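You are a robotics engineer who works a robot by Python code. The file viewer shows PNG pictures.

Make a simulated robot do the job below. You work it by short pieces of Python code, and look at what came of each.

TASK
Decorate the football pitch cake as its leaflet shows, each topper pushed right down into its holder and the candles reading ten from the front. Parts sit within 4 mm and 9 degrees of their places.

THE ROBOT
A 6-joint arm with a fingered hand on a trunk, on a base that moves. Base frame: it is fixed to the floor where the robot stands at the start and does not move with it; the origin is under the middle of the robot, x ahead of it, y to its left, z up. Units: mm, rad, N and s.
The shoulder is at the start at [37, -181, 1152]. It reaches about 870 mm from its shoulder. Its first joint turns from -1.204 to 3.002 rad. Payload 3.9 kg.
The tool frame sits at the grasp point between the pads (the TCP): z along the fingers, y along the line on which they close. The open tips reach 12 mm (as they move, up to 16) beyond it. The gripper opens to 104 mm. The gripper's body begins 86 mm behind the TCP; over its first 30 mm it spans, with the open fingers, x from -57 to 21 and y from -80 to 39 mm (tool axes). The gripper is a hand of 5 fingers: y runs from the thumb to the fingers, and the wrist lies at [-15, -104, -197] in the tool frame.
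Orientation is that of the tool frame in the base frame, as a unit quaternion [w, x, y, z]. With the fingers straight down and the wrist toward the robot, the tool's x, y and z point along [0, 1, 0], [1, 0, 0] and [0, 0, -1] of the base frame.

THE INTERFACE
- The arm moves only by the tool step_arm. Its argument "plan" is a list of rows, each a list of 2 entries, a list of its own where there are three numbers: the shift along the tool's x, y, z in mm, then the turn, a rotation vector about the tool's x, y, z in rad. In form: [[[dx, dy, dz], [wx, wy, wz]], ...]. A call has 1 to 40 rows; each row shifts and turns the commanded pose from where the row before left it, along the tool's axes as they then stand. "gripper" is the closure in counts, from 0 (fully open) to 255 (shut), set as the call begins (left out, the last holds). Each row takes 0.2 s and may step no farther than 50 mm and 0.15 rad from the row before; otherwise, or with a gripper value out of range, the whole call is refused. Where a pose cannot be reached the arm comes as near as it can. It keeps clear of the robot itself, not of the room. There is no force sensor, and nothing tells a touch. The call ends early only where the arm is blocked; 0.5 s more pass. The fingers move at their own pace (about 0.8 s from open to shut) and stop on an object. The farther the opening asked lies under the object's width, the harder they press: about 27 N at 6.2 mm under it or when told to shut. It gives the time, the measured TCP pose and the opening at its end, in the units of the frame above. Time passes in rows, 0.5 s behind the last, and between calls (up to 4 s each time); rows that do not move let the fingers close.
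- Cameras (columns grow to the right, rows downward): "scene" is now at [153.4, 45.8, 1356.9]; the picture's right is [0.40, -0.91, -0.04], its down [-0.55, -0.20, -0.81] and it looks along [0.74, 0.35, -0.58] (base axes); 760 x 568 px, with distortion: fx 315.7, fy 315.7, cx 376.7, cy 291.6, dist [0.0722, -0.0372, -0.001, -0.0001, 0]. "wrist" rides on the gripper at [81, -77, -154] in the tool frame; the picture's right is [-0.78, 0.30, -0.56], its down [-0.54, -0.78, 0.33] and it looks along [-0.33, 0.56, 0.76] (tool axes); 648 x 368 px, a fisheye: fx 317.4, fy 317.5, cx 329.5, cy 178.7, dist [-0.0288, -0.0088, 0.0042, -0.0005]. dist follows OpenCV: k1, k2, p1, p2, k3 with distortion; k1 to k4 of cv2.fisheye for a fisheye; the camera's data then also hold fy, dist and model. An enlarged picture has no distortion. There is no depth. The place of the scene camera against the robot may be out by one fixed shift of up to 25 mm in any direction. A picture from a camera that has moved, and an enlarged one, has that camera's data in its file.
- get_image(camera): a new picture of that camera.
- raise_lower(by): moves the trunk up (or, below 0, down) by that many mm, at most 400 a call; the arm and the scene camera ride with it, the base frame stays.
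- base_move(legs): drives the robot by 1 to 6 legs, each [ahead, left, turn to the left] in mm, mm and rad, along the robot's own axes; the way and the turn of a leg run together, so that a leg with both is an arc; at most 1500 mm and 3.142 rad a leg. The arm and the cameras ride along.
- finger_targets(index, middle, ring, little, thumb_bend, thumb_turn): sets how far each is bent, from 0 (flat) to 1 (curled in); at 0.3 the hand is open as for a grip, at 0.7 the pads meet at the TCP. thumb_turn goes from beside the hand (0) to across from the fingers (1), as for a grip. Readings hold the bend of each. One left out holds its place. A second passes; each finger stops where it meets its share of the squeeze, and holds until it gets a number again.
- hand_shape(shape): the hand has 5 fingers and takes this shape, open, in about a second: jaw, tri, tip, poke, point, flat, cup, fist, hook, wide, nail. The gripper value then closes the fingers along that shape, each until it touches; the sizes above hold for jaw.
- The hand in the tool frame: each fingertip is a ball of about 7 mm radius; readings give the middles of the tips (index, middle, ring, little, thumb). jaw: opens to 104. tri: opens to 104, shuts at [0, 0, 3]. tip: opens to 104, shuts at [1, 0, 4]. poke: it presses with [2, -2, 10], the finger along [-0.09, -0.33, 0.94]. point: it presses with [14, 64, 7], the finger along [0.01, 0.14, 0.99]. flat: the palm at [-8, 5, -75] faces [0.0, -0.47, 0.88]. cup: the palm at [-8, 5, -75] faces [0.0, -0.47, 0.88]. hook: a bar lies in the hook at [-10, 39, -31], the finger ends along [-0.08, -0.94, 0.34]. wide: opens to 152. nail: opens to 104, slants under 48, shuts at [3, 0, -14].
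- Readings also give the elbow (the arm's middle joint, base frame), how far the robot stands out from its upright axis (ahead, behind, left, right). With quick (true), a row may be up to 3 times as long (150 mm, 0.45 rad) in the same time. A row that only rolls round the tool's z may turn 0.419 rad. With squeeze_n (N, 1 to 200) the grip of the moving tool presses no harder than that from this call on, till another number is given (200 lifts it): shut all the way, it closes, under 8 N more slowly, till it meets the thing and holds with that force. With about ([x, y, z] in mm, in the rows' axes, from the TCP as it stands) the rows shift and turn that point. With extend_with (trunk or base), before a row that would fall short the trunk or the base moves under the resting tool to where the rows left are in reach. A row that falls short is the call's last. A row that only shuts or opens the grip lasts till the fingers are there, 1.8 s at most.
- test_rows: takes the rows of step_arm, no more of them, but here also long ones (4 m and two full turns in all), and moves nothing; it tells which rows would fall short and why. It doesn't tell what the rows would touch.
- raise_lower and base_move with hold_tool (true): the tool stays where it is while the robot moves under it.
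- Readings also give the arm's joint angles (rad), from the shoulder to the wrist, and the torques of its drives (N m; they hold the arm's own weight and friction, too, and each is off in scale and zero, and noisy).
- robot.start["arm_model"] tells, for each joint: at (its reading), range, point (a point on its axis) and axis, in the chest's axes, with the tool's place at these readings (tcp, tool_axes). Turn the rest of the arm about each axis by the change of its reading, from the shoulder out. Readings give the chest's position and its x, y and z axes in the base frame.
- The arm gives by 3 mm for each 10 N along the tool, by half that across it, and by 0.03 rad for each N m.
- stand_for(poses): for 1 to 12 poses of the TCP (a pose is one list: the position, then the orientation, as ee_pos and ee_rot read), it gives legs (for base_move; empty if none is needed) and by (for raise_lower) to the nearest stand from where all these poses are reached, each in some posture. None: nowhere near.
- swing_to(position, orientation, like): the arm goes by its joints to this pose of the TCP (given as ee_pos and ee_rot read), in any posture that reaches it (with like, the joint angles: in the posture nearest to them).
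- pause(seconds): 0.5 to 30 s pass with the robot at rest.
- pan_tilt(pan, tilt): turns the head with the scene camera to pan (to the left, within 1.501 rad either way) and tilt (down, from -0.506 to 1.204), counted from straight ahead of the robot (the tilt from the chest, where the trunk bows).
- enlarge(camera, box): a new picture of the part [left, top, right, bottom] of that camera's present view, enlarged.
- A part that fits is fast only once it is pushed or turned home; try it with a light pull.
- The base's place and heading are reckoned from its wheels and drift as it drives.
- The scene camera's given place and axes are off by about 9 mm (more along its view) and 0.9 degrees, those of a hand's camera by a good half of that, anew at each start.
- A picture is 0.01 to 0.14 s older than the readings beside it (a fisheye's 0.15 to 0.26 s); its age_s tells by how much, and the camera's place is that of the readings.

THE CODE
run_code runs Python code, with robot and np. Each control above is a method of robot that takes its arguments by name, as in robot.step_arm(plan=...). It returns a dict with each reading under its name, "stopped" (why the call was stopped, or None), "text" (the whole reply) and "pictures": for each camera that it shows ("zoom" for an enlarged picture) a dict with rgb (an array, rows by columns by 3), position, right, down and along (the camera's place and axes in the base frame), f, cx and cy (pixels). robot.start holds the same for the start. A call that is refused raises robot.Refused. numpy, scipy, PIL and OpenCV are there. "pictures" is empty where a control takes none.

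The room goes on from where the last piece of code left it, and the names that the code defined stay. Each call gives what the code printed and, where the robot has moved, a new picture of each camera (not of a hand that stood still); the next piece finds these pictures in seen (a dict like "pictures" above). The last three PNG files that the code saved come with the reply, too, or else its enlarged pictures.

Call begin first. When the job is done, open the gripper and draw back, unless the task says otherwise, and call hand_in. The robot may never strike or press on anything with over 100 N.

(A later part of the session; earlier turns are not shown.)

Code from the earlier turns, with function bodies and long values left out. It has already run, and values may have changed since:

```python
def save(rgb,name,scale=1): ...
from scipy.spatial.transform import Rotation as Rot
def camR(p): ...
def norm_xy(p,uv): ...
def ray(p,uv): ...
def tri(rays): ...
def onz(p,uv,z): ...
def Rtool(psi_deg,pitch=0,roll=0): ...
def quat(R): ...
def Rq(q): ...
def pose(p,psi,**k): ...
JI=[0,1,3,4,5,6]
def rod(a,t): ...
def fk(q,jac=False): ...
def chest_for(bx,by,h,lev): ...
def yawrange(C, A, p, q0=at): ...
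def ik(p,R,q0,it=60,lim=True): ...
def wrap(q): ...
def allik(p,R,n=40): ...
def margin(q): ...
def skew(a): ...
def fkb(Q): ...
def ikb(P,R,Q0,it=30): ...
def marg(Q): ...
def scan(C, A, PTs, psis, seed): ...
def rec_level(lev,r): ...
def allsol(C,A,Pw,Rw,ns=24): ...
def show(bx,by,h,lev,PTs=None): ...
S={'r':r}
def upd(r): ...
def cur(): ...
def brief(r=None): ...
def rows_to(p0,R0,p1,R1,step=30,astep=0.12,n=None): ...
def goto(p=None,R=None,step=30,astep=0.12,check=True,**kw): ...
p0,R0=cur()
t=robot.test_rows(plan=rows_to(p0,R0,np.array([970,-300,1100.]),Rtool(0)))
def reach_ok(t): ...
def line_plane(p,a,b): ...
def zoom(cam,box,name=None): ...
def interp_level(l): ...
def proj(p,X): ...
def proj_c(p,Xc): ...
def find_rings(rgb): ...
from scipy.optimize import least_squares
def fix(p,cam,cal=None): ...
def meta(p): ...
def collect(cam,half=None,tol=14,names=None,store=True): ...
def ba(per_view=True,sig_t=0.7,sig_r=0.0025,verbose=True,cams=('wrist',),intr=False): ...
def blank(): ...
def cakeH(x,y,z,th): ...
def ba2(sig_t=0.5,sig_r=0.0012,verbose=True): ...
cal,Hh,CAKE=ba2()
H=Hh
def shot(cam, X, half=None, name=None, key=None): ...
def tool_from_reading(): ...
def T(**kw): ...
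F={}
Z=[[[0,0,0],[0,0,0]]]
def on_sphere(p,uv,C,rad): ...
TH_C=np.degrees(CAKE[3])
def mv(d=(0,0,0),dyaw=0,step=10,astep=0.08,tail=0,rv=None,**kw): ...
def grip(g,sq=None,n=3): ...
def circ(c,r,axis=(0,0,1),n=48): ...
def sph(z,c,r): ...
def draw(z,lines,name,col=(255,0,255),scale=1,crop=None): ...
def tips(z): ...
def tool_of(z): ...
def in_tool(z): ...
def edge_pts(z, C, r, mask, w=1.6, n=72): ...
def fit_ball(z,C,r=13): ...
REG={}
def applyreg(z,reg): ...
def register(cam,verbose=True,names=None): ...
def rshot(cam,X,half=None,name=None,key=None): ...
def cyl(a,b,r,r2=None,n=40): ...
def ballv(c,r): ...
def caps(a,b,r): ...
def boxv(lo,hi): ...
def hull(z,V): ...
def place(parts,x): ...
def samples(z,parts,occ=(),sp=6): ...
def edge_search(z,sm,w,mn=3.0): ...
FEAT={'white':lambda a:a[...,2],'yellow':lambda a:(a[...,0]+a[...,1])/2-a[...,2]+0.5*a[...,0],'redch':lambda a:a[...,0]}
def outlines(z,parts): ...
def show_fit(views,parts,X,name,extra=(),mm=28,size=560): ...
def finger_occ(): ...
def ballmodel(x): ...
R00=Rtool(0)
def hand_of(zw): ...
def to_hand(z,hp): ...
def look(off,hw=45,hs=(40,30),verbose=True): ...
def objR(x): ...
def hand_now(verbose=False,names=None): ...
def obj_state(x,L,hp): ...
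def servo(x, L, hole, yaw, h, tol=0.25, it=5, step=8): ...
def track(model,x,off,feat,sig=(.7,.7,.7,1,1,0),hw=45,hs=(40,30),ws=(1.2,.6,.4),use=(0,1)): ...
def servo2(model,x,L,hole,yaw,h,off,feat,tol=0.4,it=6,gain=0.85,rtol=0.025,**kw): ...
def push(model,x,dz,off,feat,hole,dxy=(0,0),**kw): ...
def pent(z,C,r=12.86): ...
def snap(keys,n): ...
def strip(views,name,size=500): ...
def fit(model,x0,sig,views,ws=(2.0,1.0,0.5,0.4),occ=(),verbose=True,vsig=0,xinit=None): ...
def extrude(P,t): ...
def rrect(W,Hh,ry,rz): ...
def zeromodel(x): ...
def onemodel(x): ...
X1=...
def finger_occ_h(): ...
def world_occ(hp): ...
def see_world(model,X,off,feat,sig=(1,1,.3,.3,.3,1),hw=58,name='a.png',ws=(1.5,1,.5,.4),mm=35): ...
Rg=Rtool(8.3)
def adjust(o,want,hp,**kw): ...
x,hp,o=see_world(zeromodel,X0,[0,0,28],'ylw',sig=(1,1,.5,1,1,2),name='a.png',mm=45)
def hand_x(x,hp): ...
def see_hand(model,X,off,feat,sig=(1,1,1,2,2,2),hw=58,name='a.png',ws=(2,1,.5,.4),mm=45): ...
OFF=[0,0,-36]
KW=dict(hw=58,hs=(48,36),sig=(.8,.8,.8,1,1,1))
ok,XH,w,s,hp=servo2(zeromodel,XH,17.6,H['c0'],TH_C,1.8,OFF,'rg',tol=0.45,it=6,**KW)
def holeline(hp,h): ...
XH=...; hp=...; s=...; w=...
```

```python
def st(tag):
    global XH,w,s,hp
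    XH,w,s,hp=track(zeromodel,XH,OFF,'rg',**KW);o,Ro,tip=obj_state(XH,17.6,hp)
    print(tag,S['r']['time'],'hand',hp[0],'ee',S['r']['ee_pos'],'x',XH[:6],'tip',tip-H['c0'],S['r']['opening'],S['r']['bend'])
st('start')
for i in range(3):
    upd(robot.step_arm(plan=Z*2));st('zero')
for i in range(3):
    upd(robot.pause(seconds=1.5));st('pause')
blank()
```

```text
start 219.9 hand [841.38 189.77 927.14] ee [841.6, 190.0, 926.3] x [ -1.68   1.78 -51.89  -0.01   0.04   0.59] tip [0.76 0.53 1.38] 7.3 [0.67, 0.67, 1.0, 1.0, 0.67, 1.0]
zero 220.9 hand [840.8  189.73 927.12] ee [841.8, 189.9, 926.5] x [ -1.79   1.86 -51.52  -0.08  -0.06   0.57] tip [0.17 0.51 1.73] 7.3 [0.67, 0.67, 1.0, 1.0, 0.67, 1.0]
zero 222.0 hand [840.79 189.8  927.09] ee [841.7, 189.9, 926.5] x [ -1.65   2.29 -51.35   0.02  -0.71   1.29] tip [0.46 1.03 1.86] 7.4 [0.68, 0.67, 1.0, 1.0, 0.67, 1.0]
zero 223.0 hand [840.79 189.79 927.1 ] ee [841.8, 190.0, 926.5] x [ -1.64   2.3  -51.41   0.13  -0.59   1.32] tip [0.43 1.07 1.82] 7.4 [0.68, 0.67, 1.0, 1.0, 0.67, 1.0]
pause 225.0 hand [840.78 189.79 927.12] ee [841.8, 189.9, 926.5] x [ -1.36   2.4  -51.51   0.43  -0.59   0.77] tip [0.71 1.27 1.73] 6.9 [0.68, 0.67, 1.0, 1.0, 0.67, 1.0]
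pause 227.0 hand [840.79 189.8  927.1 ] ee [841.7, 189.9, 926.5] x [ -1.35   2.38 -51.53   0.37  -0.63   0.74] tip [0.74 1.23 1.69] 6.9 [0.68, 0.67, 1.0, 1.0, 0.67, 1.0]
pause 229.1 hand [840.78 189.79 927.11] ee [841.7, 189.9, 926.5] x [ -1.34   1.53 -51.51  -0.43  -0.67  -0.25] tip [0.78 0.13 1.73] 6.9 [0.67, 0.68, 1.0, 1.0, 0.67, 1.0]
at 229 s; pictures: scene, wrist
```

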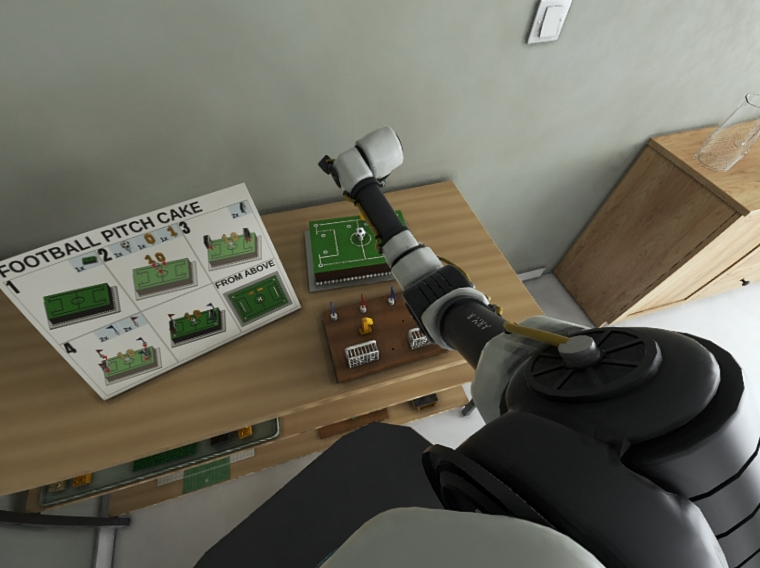

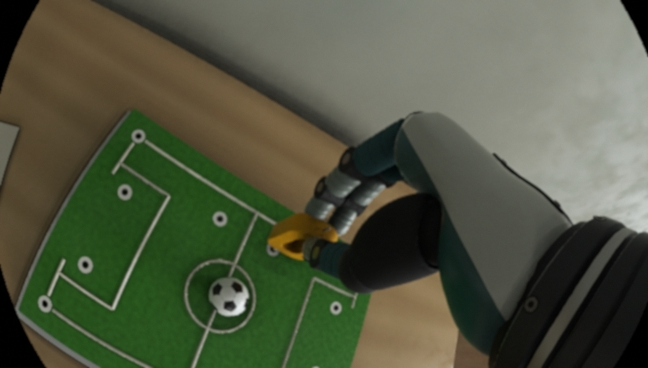

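```python
ok,XH,w,s,hp=servo2(zeromodel,XH,17.6,H['c0'],TH_C,1.5,OFF,'rg',tol=0.65,it=6,gain=0.6,rtol=0.05,**KW)
if ok:
    z0=hp[0][2];mv([0,0,-6],step=1.5,tail=1);XH[11]=12
    XH,w,s,hp=track(zeromodel,XH,OFF,'rg',**KW);o,Ro,tip=obj_state(XH,17.6,hp);print('hand dz',hp[0][2]-z0,'x',XH[:6],'tip',tip-H['c0'],'axis',Ro[:,2]*57.3)
show_fit([w,s],zeromodel(XH),[0,0,-52],'b.png',mm=28,extra=[holeline(hp,H['c0'])])
```

```text
tip err [-0.62  0.06 -0.06] rot err [0.35 0.41 0.22] x [ -1.44   1.31 -51.67  -0.38  -0.49   0.27]
hand dz -5.811106807686656 x [ -1.84   1.28 -51.48  -0.03   0.12   0.78] tip [ 0.6  -0.52 -4.06] axis [ 0.3   0.04 57.3 ]
at 231 s; pictures: scene, wrist, b.png
```

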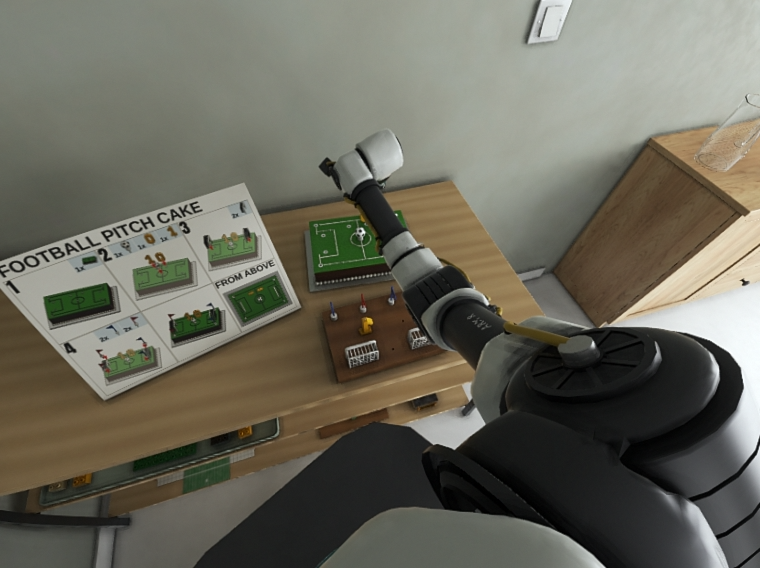

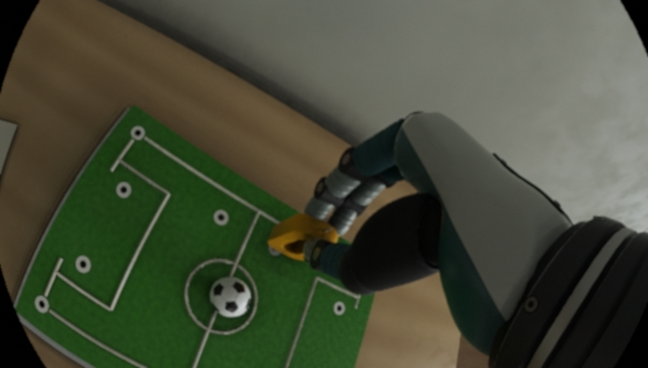

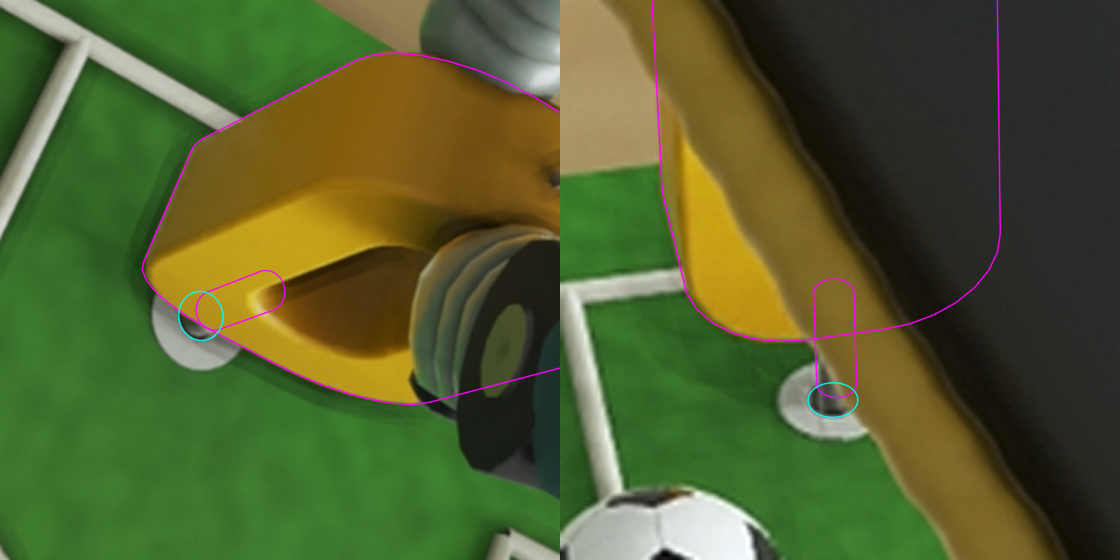

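```python
XH[11]=0.1
for dz in(5,5,3,2,2):
    o,Ro,_=obj_state(XH,0,hp);e=(H['c0']-o)[:2]*0.5
    XH,w,s,hp=push(zeromodel,XH,dz,OFF,'rg',H['c0'],dxy=np.clip(e,-.5,.5),**KW)
show_fit([w,s],zeromodel(XH),[0,0,-45],'b.png',mm=32,extra=[holeline(hp,H['c0'])])
```

```text
cmd -5 hand z 916.01 x [ -1.66   1.18 -51.63  -0.08   0.04   0.96] base [-0.82 -0.08  8.11] axis [0.21 0.08] yaw 2.1 tq [16.52, 6.3, -1.27, 7.7]
cmd -5 hand z 910.86 x [ -1.91   1.32 -51.5    0.25   0.49   1.  ] base [0.25 0.25 3.1 ] axis [ 0.66 -0.23] yaw 2.1 tq [15.82, 5.1, -1.58, 7.58]
cmd -3 hand z 907.92 x [ -2.1    1.75 -51.49   0.34   0.74   1.02] base [0.63 1.06 0.16] axis [ 0.92 -0.32] yaw 2.1 tq [15.91, 5.98, -1.09, 8.05]
cmd -2 hand z 907.60 x [ -1.61   1.78 -51.31   0.37   0.13   1.  ] base [0.26 1.05 0.01] axis [ 0.18 -0.35] yaw 2.1 tq [14.88, 4.66, -1.01, 6.3]
cmd -2 hand z 907.39 x [ -1.95   2.06 -51.06   0.62   0.35   1.03] base [0.37 0.78 0.06] axis [ 0.3  -0.68] yaw 2.1 tq [12.9, 5.09, -1.1, 5.62]
at 239 s; pictures: scene, wrist, b.png
```

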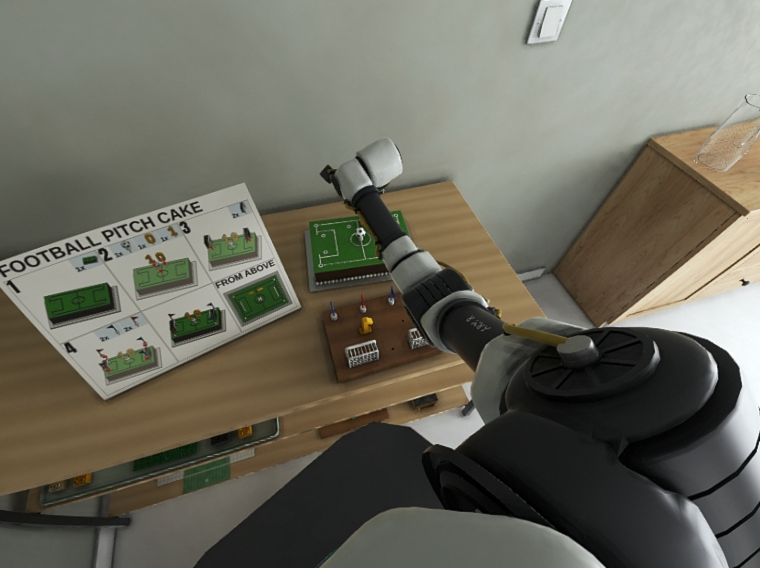

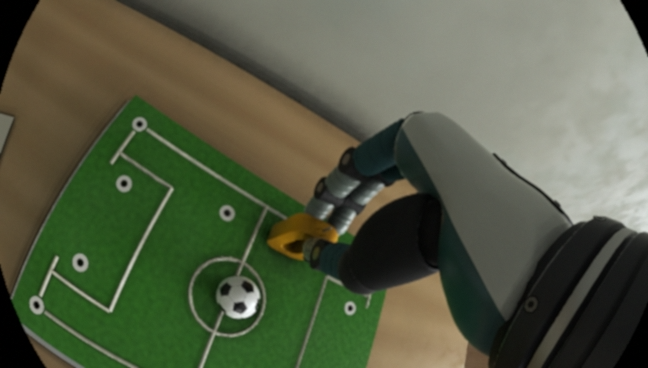

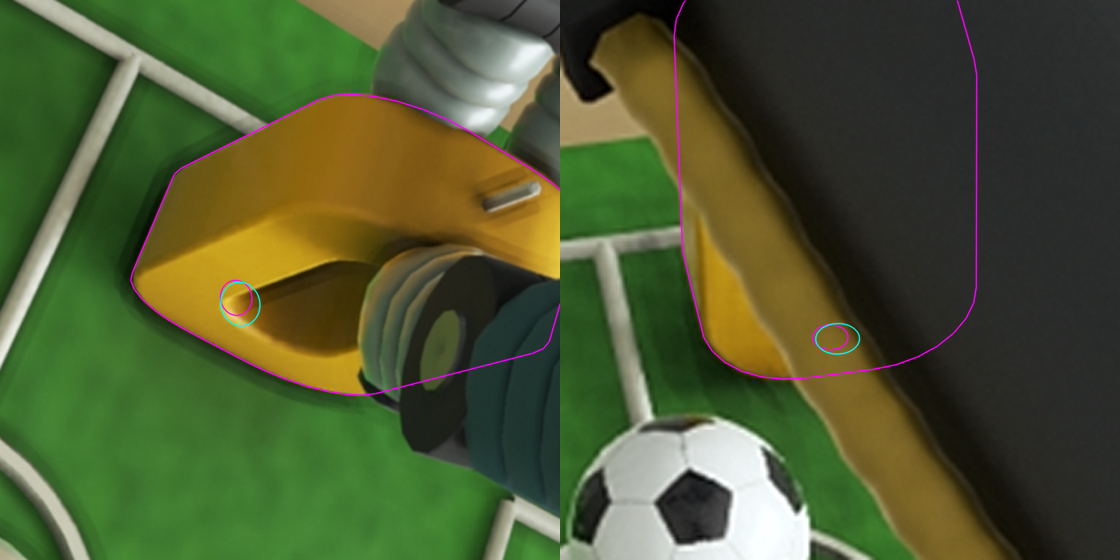

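```python
mv([0,0,2],step=1,tail=1)
grip(185,n=3)
mv([0,0,45],step=8,tail=1)
goto([790,200,975],Rtool(35),step=20)
def check(model,X,hole,yaw,feat,off,name='a.png',mm=38,hw=50,use=(0,1),sig=(1,1,1,2,2,4)):
    upd(robot.pause(seconds=0.5));register('wrist');register('scene')
    c=np.array(hole)+off;vs=[rshot('wrist',c,hw),rshot('scene',c,(40,30))];hp=hand_of(vs[0])
    for z in vs:z['feat']=feat
    sg=np.zeros(len(X));sg[:6]=sig
    x=fit(model,np.r_[hole,0,0,yaw,X[6:]],sg,[vs[i] for i in use],occ=world_occ(hp),verbose=False,ws=(2,1.5,1,.5,.4))
    print('offset',x[:3]-hole,'tilt',x[3:5],'yaw err %.1f'%(x[5]-yaw),'inl %.2f'%S['inl'])
    show_fit(vs,model(x),c,name,mm=mm);return x
x0f=check(zeromodel,XH,H['c0'],TH_C,'rg',[0,0,26])
```

```text
grip 28.1 [[8.9, 21.2, 3.7], [-7.5, 21.9, 3.2], [-24.9, -6.7, -55.1], [-35.6, -8.1, -62.3], [0.9, -22.9, 2.7]] None
reg wrist ['FL', 'BL', 'gLB', 'gRB', 'gLF', 'gRF', 'c1'] [-0.26  0.71  0.41] [-0.05  0.01  0.05] res 0.67
reg scene ['c1', 'gLB', 'gLF', 'FL', 'gRB', 'gRF', 'FR'] [-0.17 -0.05  0.27] [-0.02 -0.    0.02] res 0.22
offset [0.09 0.66 0.  ] tilt [0.63 0.47] yaw err 1.3 inl 0.97
at 245 s; pictures: scene, wrist, a.png
```

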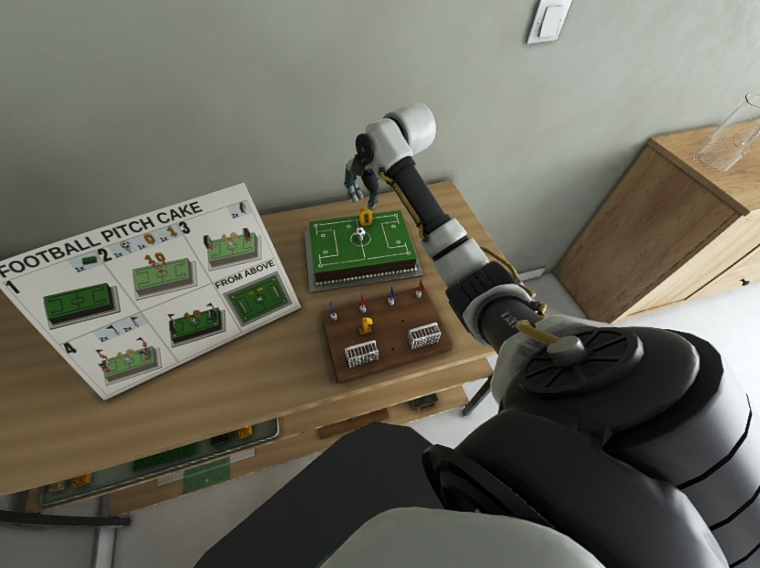

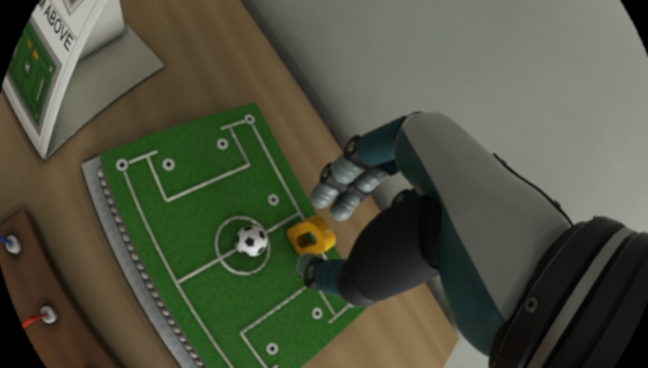

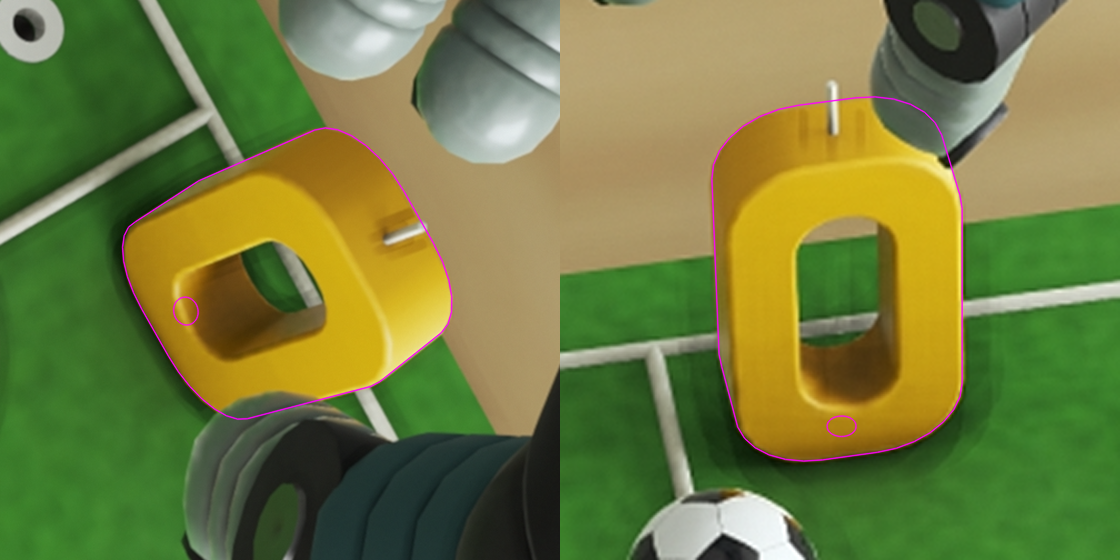

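```python
goto([650,220,975],Rtool(8.3),step=25)
r=upd(robot.raise_lower(by=60,hold_tool=True))
r=upd(robot.hand_shape(shape='tip'));grip(200,n=5);upd(robot.pause(seconds=1));print(S['r']['fingertips'],S['r']['opening'])
Rg=Rtool(8.3);Gg=Rg@R00.T
X1[2]=825.2
want=np.array([0,0,-(45.5+3.5)])
goto(X1[:3]-Gg@want+[0,0,60],Rg,step=25)
goto(X1[:3]-Gg@want+[0,0,20],Rg,step=10);brief();print(S['r']['fingertips'])
p0,R0=cur();pt=X1[:3]-Gg@want
t=robot.test_rows(plan=rows_to(p0,R0,pt,Rg,n=1)+rows_to(pt,Rg,pt,Rtool(115),n=14)+rows_to(pt,Rtool(115),pt+[0,0,30],Rtool(20),n=12)+rows_to(pt+[0,0,30],Rtool(20),pt,Rtool(-70),n=12));print(t['text'])
x,hp,o=see_world(onemodel,X1,[0,0,28],'ylw',mm=42)
```

```text
grip 20.8 [[1.5, 18.0, 4.3], [-9.3, -3.9, -46.9], [-24.9, -6.7, -55.1], [-36.1, -8.0, -61.2], [-0.5, -19.5, 2.8]] None
[[1.5, 18.0, 4.3], [-9.3, -3.9, -46.9], [-24.9, -6.7, -55.1], [-36.1, -8.0, -61.2], [-0.5, -19.5, 2.8]] 20.8
Traceback (most recent call last):
  File "code62", line 7, in <module>
    goto(X1[:3]-Gg@want+[0,0,60],Rg,step=25)
    ~~~~^^^^^^^^^^^^^^^^^^^^^^^^^^^^^^^^^^^^
  File "code16", line 14, in goto
    if not reach_ok(t): raise RuntimeError('test_rows: '+t['text'])
                        ^^^^^^^^^^^^^^^^^^^^^^^^^^^^^^^^^^^^^^^^^^^
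RuntimeError: test_rows: would fall short: row 6 (row 6: the arm would meet the robot's body; short by 15.0 mm and 0.0 rad; the last pose is in reach with the trunk moved by -50.0 mm; with extend_with the robot looks for a place from which the rows are in reach)
fingertips at the last pose, as now bent (base frame): [[546.0, 240.0, 929.0], [525.0, 227.0, 980.0], [525.0, 211.0, 988.0], [525.0, 200.0, 994.0], [509.0, 234.0, 930.0]]
at 253 s; pictures: scene, wrist
```

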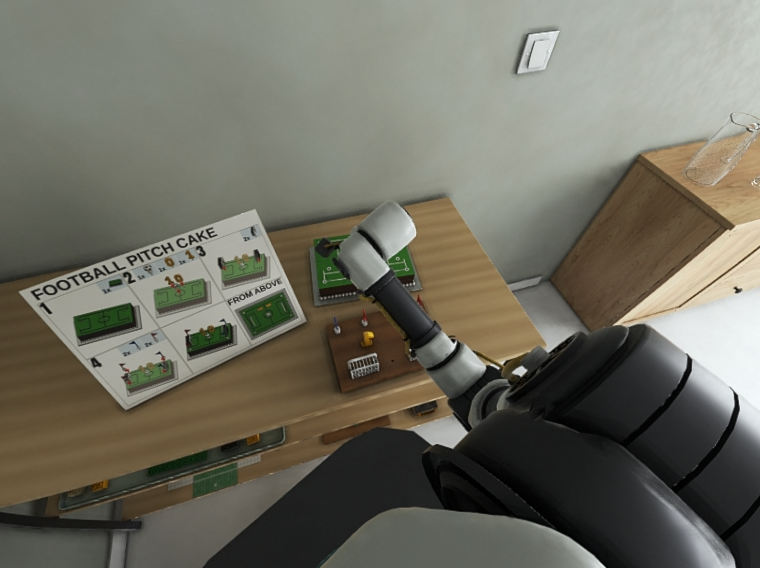

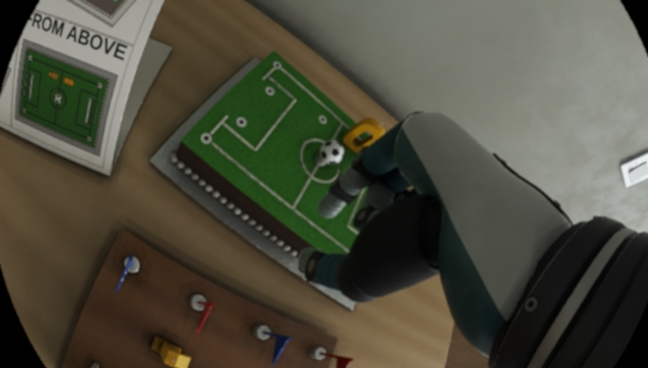

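```python
def chest_now(): r=S['r'];return np.array(r['chest position']),np.array(r['chest axes']).T
def probe(p,psi,via=50):
    p0,R0=cur();p=np.array(p,float);mid=np.array([p[0],p[1],p[2]+40.])
    Rm=Rtool(via);pm=np.array([600,215,950.])
    rows=rows_to(p0,R0,pm,Rm,n=3)+rows_to(pm,Rm,p,Rm,n=4)+rows_to(p,Rm,p,Rtool(psi),n=12)
    t=robot.test_rows(plan=rows)['text'].split('\n')[0]
    C,A=chest_now();q=np.array(S['r']['joint angles'])
    for s_ in np.linspace(via,psi,8):q,e=ik(A.T@(p-C),A.T@Rtool(s_),q)
    return t[:110],q[JI],round(e,1)
for n,p,pl in[('one',(528.6,237.8,874),(8.3,115,-70)),('g1',(464,253,860),(98,)),('g2',(485,116,860),(98,-82)),('f1',(575,304,838),(8,50,98,135)),('f2',(584,235,838),(-45,-20,8,50,98))]:
    for psi in pl: print(n,psi,*probe(p,psi))
```

```text
one 8.3 would fall short: row 19 (row 19: the arm would meet the robot's body; short by 0.0 mm and 0.105 rad; the last [-0.27 -0.03  2.07 -0.26 -1.19  0.38] 0.0
one 115 every row is in reach [ 0.    0.51  1.85  1.16 -1.64 -1.24] 0.0
one -70 would fall short: row 11, 12, 13, 14, 15, 16, 17, 18, 19 (row 11: the arm would meet the robot's body; short b [ 0.04 -0.23  1.66 -0.88 -1.76  1.61] 0.1
g1 98 every row is in reach [-0.26  0.43  2.1   0.95 -1.42 -0.95] 0.0
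g2 98 every row is in reach [-0.62  1.19  2.01  1.6  -0.76 -1.13] 0.0
g2 -82 every row is in reach [-0.19  0.04  1.88 -0.59 -1.9   1.82] 0.1
f1 8 would fall short: row 13, 14, 15, 16, 17, 18, 19 (row 13: the arm would meet the robot's body; short by 1.0 mm [-0.06 -0.13  1.75 -0.37 -1.08  0.4 ] 0.0
f1 50 every row is in reach [-0.05  0.12  1.83  0.33 -1.16 -0.34] 0.1
f1 98 every row is in reach [ 0.15  0.28  1.63  0.87 -1.51 -1.13] 0.0
f1 135 every row is in reach [ 0.38  0.21  1.33  0.84 -1.88 -1.73] 0.0
f2 -45 would fall short: row 15, 16, 17, 18, 19 (row 15: the arm would meet the robot's body; short by 0.0 mm and 0.1 [ 0.04 -0.11  1.57 -0.73 -1.44  1.33] 0.0
f2 -20 would fall short: row 17, 18, 19 (row 17: the arm would meet the robot's body; short by 0.0 mm and 0.07 rad; t [-0.07 -0.05  1.72 -0.56 -1.23  0.93] 0.0
f2 8 every row is in reach [-0.15  0.08  1.84 -0.18 -1.09  0.45] 0.0
f2 50 every row is in reach [-0.15  0.37  1.87  0.54 -1.07 -0.28] 0.1
f2 98 every row is in reach [ 0.07  0.49  1.64  1.08 -1.44 -1.16] 0.0
at 253 s; pictures: scene, wrist
```

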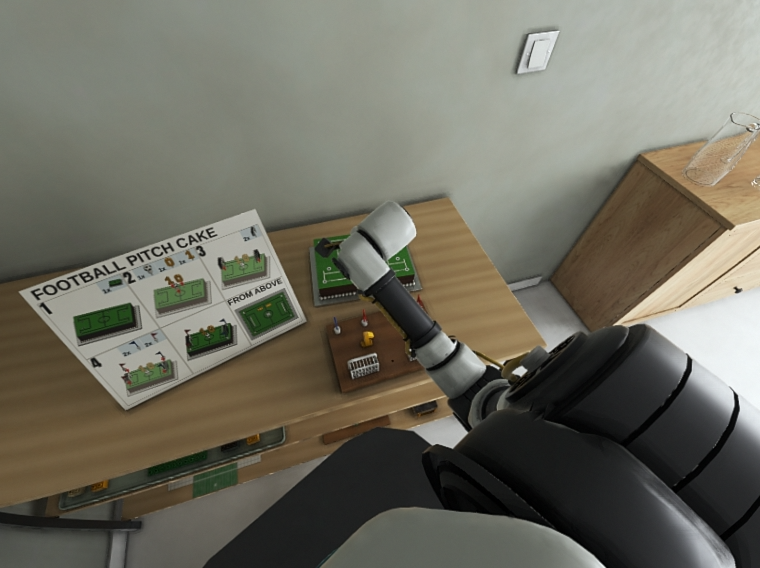

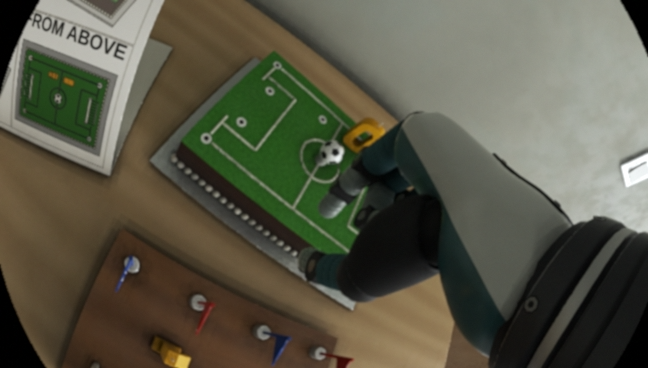

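```python
psis=list(range(-105,151,15))
def show(bx,by,h,lev,PTs):
    C,A=chest_for(bx,by,h,lev)
    keys,res=scan(C,A,PTs,psis,(h,np.array([0.3,0.4,0,1.7,0,-1.2,0])))
    return {k:''.join(('#' if res[s][2][j]>25 else '+') if res[s][0][j] and 0.03<res[s][1][j][1]<1.4 else ('|' if s%90==0 else '.') for s in psis) for j,k in enumerate(keys)}
PB={'one':(528.6,237.8,870),'g1':(464,253,860),'g2':(485,116,860),'f1':(575,304,838),'f2':(584,235,838),'f3':(595,166,838),'f4':(605,97,838)}
PC={'c1':H['c1']+[0,0,55],'gL':(783,321,900),'gR':(789,106,900),'FL':H['FL']+[0,0,25],'BL':H['BL']+[0,0,25],'FR':H['FR']+[0,0,25],'BR':H['BR']+[0,0,25]}
sts=[(99,288,30),(99,288,37),(99,288,44),(99,288,51),(93,350,30),(93,350,37)]
print('    ',*['%-18s'%str(s) for s in sts])
for PTs,lev in((PB,190),(PC,130),(PC,70)):
    o=[show(*s,lev,PTs) for s in sts];print('lev',lev)
    for k in PTs:print('%4s'%k,*[x[k] for x in o])
```

```text
(99, 288, 30)      (99, 288, 37)      (99, 288, 44)      (99, 288, 51)      (93, 350, 30)      (93, 350, 37)     
lev 190
 one .|.....|.########. .|.....########### .|....############ .|.#######+..|.... .|....###########. .|################
  g1 .|.....|..#######. .|.....|.######### .|.....|.######### .|.....|#####++... .|.....|########## .|.....###########
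  g2 .#..########+##### .|#######+...|+### .|######.....|.... .|#####|.....|.... .#######+....+#### .|#####|.....|....
  f1 .|.....|..#######. .|.....|.######### .|.....########### .|################ .|.....|#########. .|....############
  f2 .|.....|#########. .|...############# .|################ .|###########+#### .|..#############. .#################
  f3 .################. .################# .|##########+##### .|.....|.....|.... .################# .#################
  f4 ################## .################# .#######+...+##### #######|.....|.... ################## ########+.+#######
lev 130
  c1 .|.#########+|.... .|###########|.... .+############.... .#############.... .|+#########.|.... .|###########|....
  gL .|.....#######.... .+#############... +##############+.. .|##############+. .+############.... .##############...
  gR #############+.... ##############.... .|.....|....##+... .|.....|.....|+... #############|.... #############|....
  FL .|.....|#########. .|...############. .|.##############. .|.############### .|...############. .|###############.
  BL .|...######..|.... .|..########.|.... .|.+#########|.... .|.##########|.... .|..+######..|.... .|.+########.|....
  FR .###############.. .|#####+.....|.... .|.....|.....+#### .|.....|.....|..## .##############+.. .|.....|...+###+..
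  BR .|.########..|.... .|#########..|.... .|#########+.|.... .|.....|..#+.|.... .|.#######...|.... .|+#######+..|....
lev 70
  c1 .|###########|.... .+############.... .#############+... .|#####+....##+... .|###########|.... .############+....
  gL .|.....########... .###############.. .|.#############+. .|..######+#####.. .##############... .|#############+..
  gR ##############+... .|######.....|.... .|.....|.....##+.. .|.....|.....|.+.. #############+.... .#####.|...+##....
  FL .|.....|########.. .|...###########.. .|..#############. .|...####....|###. .|...###########.. .|.#############..
  BL .|...#######.|.... .|.+#########|.... .|.##########+.... .|############.... .|.+########.|.... .|.##########|....
  FR .|.######++####... .|.##+.|.....|##.. .|.....|.....|..#. .|.....|.....|.... .|####+|....###... .|.#...|.....|##..
  BR .|#########+.|.... .+##########.|.... .#######+###+|.... .|.....|....+|.... .|#########..|.... .|#########..|....
at 253 s; pictures: none, as the robot has not moved
```

```python
goto([660,150,975],Rtool(15),step=25)
def drive(x,y,hd):
    bx,by,h=S['r']['robot x, y, heading'];dx,dy=x-bx,y-by;legs=[]
    if np.hypot(dx,dy)>3:legs.append([dx*np.cos(h)+dy*np.sin(h),-dx*np.sin(h)+dy*np.cos(h),0])
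    legs.append([0,0,float(np.radians(hd)-h)])
    r=upd(robot.base_move(legs=legs));print(r['robot x, y, heading'],r['stopped']);brief()
drive(92,350,37)
upd(robot.pan_tilt(pan=-0.88,tilt=0.95))
PARTS={}
def relocate(poses):
    # the base frame drifted: find the cake anew and carry the board's parts along
    global H,CAKE,TH_C
    obs=[]
    for pp,psi in poses:
        goto(pp,Rtool(psi),step=25);upd(robot.pause(seconds=0.7))
        for cam in('wrist','scene'):
            p=fix(meta(robot.get_image(camera=cam)['pictures'][cam]),cam);f=collect(cam,tol=20,store=False);print(cam,len(f),end='; ')
            if f:obs.append((p,f,cam))
    def res(x):
        Hh=cakeH(*x[:4]);o=[]
        for i,(p,f,cam) in enumerate(obs):
            z=applyreg(p,x[4+6*i:10+6*i]);R=camR(z)
            for n,(xy,_) in f.items():
                Xc=R.T@(Hh[n]-z['position']);o.append((Xc[:2]/Xc[2]-xy)*Xc[2]/(0.05 if cam=='wrist' else 0.12))
        return np.r_[np.concatenate(o),(x[4:].reshape(-1,6)/[.6,.6,.6,.0012,.0012,.0012]).ravel(),(x[2]-CAKE[2])/0.5]
    s=least_squares(res,np.r_[CAKE,np.zeros(6*len(obs))],x_scale='jac',loss='soft_l1',f_scale=3)
    new=s.x[:4];dth=new[3]-CAKE[3];Rz=Rot.from_euler('z',dth).as_matrix()
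    print('cake',new[:3],np.degrees(new[3]),'change',new[:3]-CAKE[:3],np.degrees(dth),'rms %.2f'%np.sqrt(np.mean(s.fun**2)))
    for k,v in PARTS.items():
        v[:3]=Rz@(v[:3]-CAKE[:3])+new[:3]
        if len(v)>5:v[5]+=np.degrees(dth)
    CAKE=new.copy();H=cakeH(*CAKE);TH_C=np.degrees(CAKE[3])
PARTS['one']=X1.copy()
for k in F:PARTS['F_'+k]=F[k][0].copy()
PARTS['leafTR']=np.array([753,435,1068.]);PARTS['leafBR']=np.array([634,392,805.])
relocate([((700,200,975),15),((720,190,975),45)])
blank()
```

```text
[88.9, 356.3, 0.651] None
t 257.2 pos [667.4, 282.6, 974.5] psi 22.4 z [   0.1    0.2 -100. ] open 20.8 q [-0.131, 0.775, 0.0, 2.059, 0.422, -1.253, 0.621] stop None
Traceback (most recent call last):
  File "code65", line 36, in <module>
    relocate([((700,200,975),15),((720,190,975),45)])
    ~~~~~~~~^^^^^^^^^^^^^^^^^^^^^^^^^^^^^^^^^^^^^^^^^
  File "code65", line 15, in relocate
    goto(pp,Rtool(psi),step=25);upd(robot.pause(seconds=0.7))
    ~~~~^^^^^^^^^^^^^^^^^^^^^^^
  File "code16", line 14, in goto
    if not reach_ok(t): raise RuntimeError('test_rows: '+t['text'])
                        ^^^^^^^^^^^^^^^^^^^^^^^^^^^^^^^^^^^^^^^^^^^
RuntimeError: test_rows: would fall short: row 4 (row 4: the arm can't take that pose from this posture; short by 9.0 mm and 0.017 rad; another posture of the arm reaches the last pose; with extend_with the robot looks for a place from which the rows are in reach)
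fingertips at the last pose, as now bent (base frame): [[717.0, 207.0, 971.0], [698.0, 191.0, 1022.0], [700.0, 175.0, 1031.0], [701.0, 164.0, 1036.0], [681.0, 196.0, 972.0]]
at 258 s; pictures: scene, wrist
```

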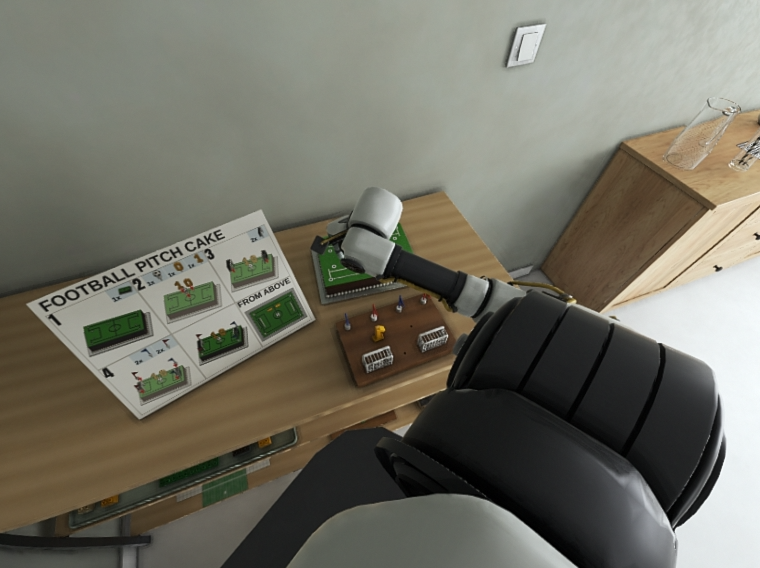

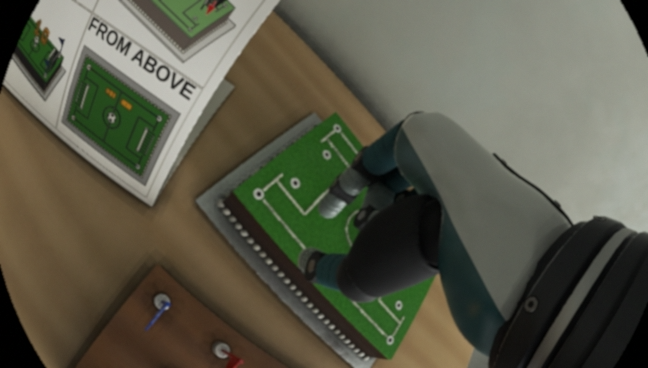

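```python
relocate([((750,250,965),15),((760,240,965),45),((740,260,965),70)])
blank()
```

```text
wrist 4; scene 3; wrist 5; scene 7; wrist 2; scene 6; cake [786.32 212.94 856.26] 1.6160381049080579 change [ 0.22 -0.68 -0.02] 0.03472092830038796 rms 0.32
at 265 s; pictures: scene, wrist
```

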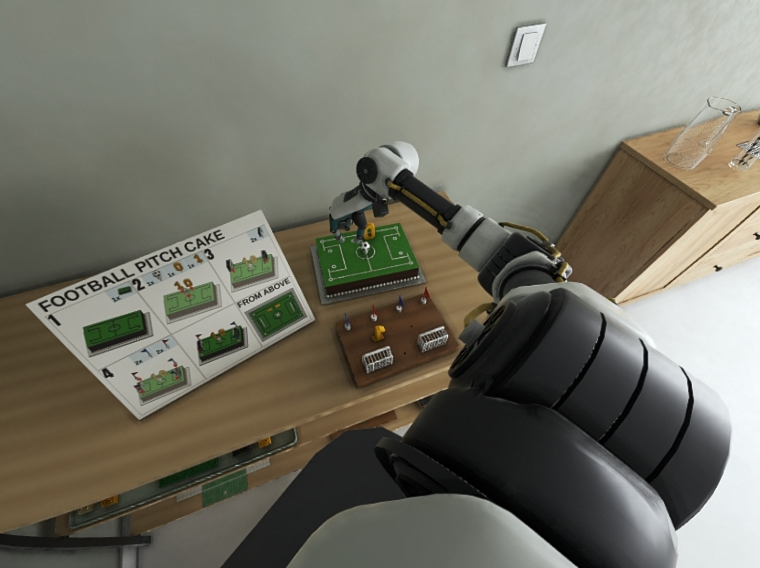

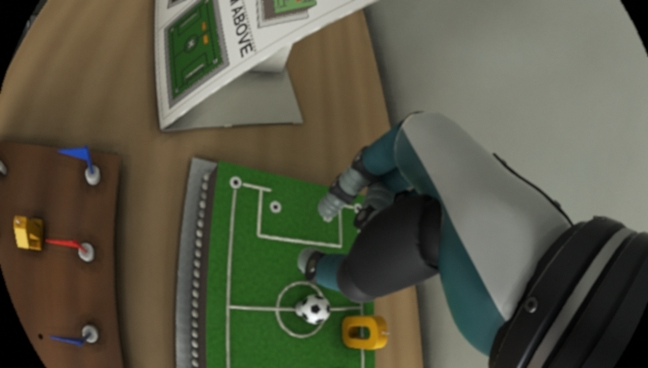

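```python
X1=PARTS['one'].copy()
Rg=Rtool(8.3);Gg=Rg@R00.T
want=np.array([0,0,-(45.5+3.5)])
goto([640,260,950],Rtool(20),step=25)
goto(X1[:3]-Gg@want+[0,0,55],Rg,step=25)
goto(X1[:3]-Gg@want+[0,0,20],Rg,step=10);brief();print(S['r']['fingertips'])
p0,R0=cur();pt=X1[:3]-Gg@want
def test(*wps):
    p0,R0=cur();rows=[]
    for p,psi,n in wps:
        R=Rtool(psi) if np.isscalar(psi) else psi;rows+=rows_to(p0,R0,np.array(p,float),R,n=n);p0,R0=np.array(p,float),R
    print(robot.test_rows(plan=rows)['text'].split('\n')[0][:330])
test((pt,8.3,1),(pt,135,14),(pt+[0,0,30],135,1),(pt+[0,0,30],8,8),(pt+[0,0,30],-65,8),(pt-[0,0,5],-65,2))
x,hp,o=see_world(onemodel,X1,[0,0,28],'ylw',mm=42)
```

```text
t 271.1 pos [528.4, 236.5, 895.3] psi 8.3 z [   0.2   -0.1 -100. ] open 20.8 q [-0.592, 0.515, 0.0, 2.236, -0.084, -1.154, 0.92] stop None
[[1.5, 18.0, 4.3], [-9.3, -3.9, -46.9], [-24.8, -7.5, -56.6], [-36.1, -8.0, -61.2], [-0.5, -19.5, 2.8]]
would fall short: row 19, 20, 21, 22, 23, 24, 25, 26, 27, 28, 29, 30, 31, 32, 33, 34 (row 19: joint 4 at its end (1 is at the shoulder); short by 1.0 mm and 0.07 rad; another posture of the arm reaches the last pose; with extend_with the robot looks for a place from which the rows are in reach)
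world [527.96 238.09 824.38   0.04   0.03 188.43] inl 0.88 in hand [ -0.43   1.64 -69.44] yaw -179.9 tilt [ 0.07 -0.26]
at 272 s; pictures: scene, wrist, a.png
```

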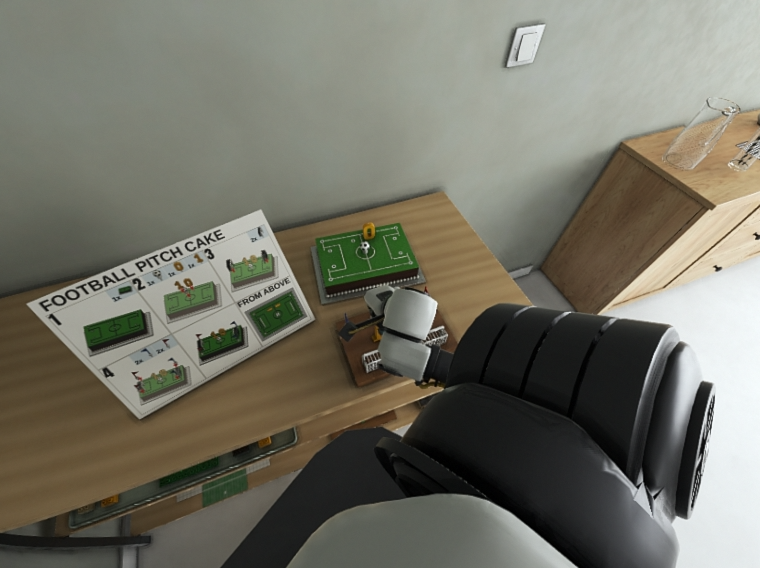

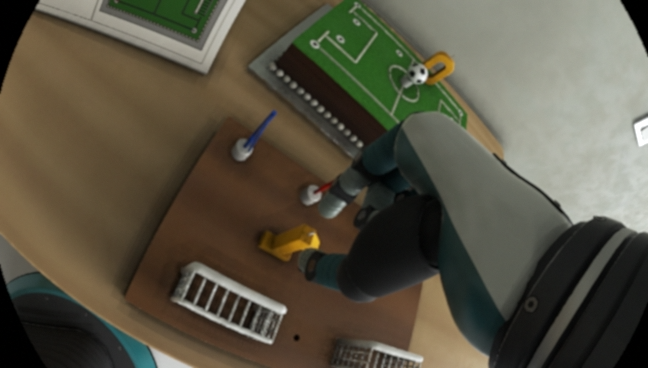

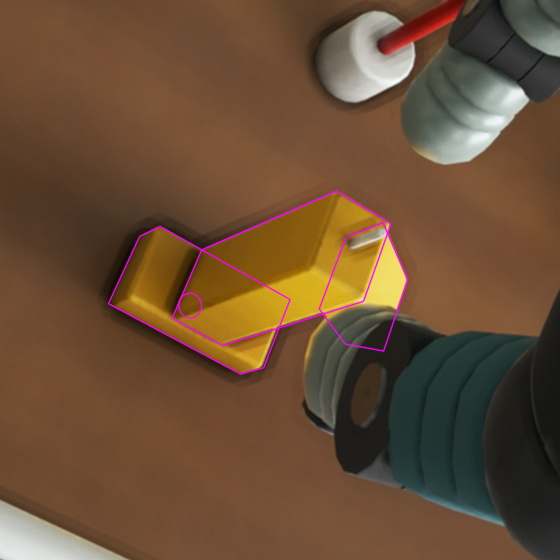

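```python
C,A=chest_now()
for zz in(0,30):
    q=np.array(S['r']['joint angles'])
    for psi in list(range(8,150,15)):
        q,e=ik(A.T@(pt+[0,0,zz]-C),A.T@Rtool(psi),q);print(zz,psi,q[JI],round(e,1),round(np.linalg.svd(fk(q,True)[2],compute_uv=False)[-1]))
q=np.array(S['r']['joint angles'])
for psi in list(range(8,-95,-15)):
    q,e=ik(A.T@(pt-C),A.T@Rtool(psi),q);print(psi,q[JI],round(e,1))
test((pt+[0,0,20],-82,10),(pt-[0,0,5],-82,2))
test((pt+[0,0,20],-70,10),(pt-[0,0,5],-70,2))
```

```text
0 8 [-0.57  0.46  2.16 -0.1  -1.09  0.89] 0.0 64
0 23 [-0.66  0.65  2.16  0.06 -0.91  0.78] 0.1 55
0 38 [-0.73  0.84  2.15  0.23 -0.71  0.64] 0.1 44
0 53 [-0.79  1.02  2.12  0.44 -0.53  0.43] 0.2 34
0 68 [-0.8   1.18  2.1   0.79 -0.42  0.05] 0.0 27
0 83 [-0.73  1.27  2.06  1.3  -0.46 -0.52] 0.1 30
0 98 [-0.56  1.2   1.98  1.58 -0.74 -0.98] 0.0 39
0 113 [-0.39  1.08  1.9   1.61 -1.07 -1.25] 0.0 49
0 128 [-0.24  0.96  1.83  1.57 -1.38 -1.46] 0.1 57
0 143 [-0.12  0.84  1.78  1.48 -1.66 -1.65] 0.0 64
30 8 [-0.6   0.56  2.26 -0.06 -1.17  0.95] 0.0 49
30 23 [-0.73  0.81  2.25  0.06 -0.94  0.95] 0.0 34
30 38 [-0.91  1.15  2.19  0.04 -0.62  1.11] 0.0 9
30 53 [-0.97  1.31  2.12  0.07 -0.38  1.01] 11.1 2
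30 68 [-0.97  1.5   1.83 -0.89  0.08  1.96] 11.4 2
30 83 [-0.92  1.47  1.78 -0.75  0.3   1.6 ] 3.7 4
30 98 [-1.04  1.65  1.78 -0.31  0.37  1.06] 0.0 20
30 113 [-1.13  1.81  1.74 -0.14  0.51  0.78] 0.1 35
30 128 [-1.15  1.95  1.67 -0.11  0.64  0.61] 19.3 49
30 143 [-1.15  2.06  1.61 -0.14  0.76  0.48] 42.9 61
8 [-0.57  0.46  2.16 -0.1  -1.09  0.89] 0.0
-7 [-0.49  0.31  2.13 -0.26 -1.25  1.01] 0.0
-22 [-0.4   0.2   2.09 -0.4  -1.4   1.15] 0.1
-37 [-0.31  0.12  2.02 -0.51 -1.55  1.31] 0.1
-52 [-0.22  0.08  1.95 -0.57 -1.71  1.49] 0.1
-67 [-0.14  0.07  1.87 -0.58 -1.87  1.69] 0.1
-82 [-0.05  0.09  1.8  -0.53 -2.01  1.9 ] 4.5
would fall short: row 10, 11 (row 10: joint 5 at its end (1 is at the shoulder); short by 2.0 mm and 0.105 rad; another posture of the arm reaches the last pose; with extend_with the robot looks for a place from which the rows are in reach)
every row is in reach
at 272 s; pictures: scene, wrist
```

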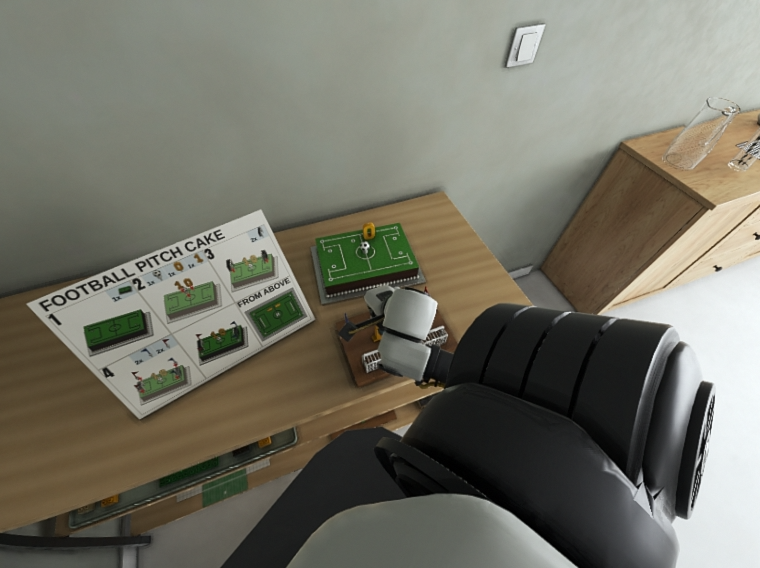

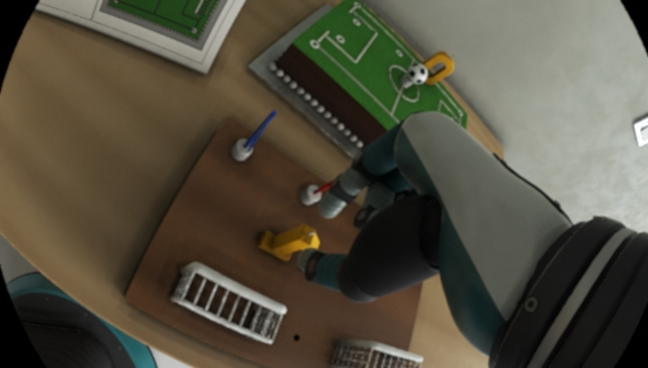

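```python
adjust(o,[-0.3,0.4,-60],hp,step=3,tail=1)
x,hp,o=see_world(onemodel,X1,[0,0,28],'ylw',name=None)
adjust(o,[-0.3,0.4,-49],hp,step=3,tail=1)
x,hp,o=see_world(onemodel,X1,[0,0,28],'ylw',name='a.png',mm=42)
grip(255,6,n=7)
x,hp,o=see_world(onemodel,X1,[0,0,28],'ylw',sig=(1,1,.5,1,1,2),name='b.png',mm=42);print(S['r']['fingertips'])
```

```text
world [528.91 238.25 824.53   0.14  -0.11 188.49] inl 0.93 in hand [ -0.79   0.81 -60.16] yaw -179.8 tilt [-0.04 -0.21]
world [527.93 238.51 824.1   -0.12  -0.2  188.44] inl 1.00 in hand [ -0.7    0.8  -48.64] yaw -179.9 tilt [-0.17  0.02]
grip 5.3 [[1.0, 11.5, 3.5], [-9.2, -3.3, -57.7], [-24.6, -4.4, -66.0], [-37.6, -6.1, -70.3], [-0.4, -12.3, 2.7]] None
world [527.4  236.12 824.69  -2.79   0.89 188.26] inl 0.90 in hand [ -1.62  -1.46 -48.09] yaw 179.9 tilt [1.31 2.5 ]
[[1.0, 11.5, 3.5], [-9.2, -1.6, -59.4], [-24.6, -4.4, -66.0], [-36.7, -4.4, -70.5], [-0.4, -12.3, 2.7]]
at 278 s; pictures: scene, wrist, a.png, b.png
```

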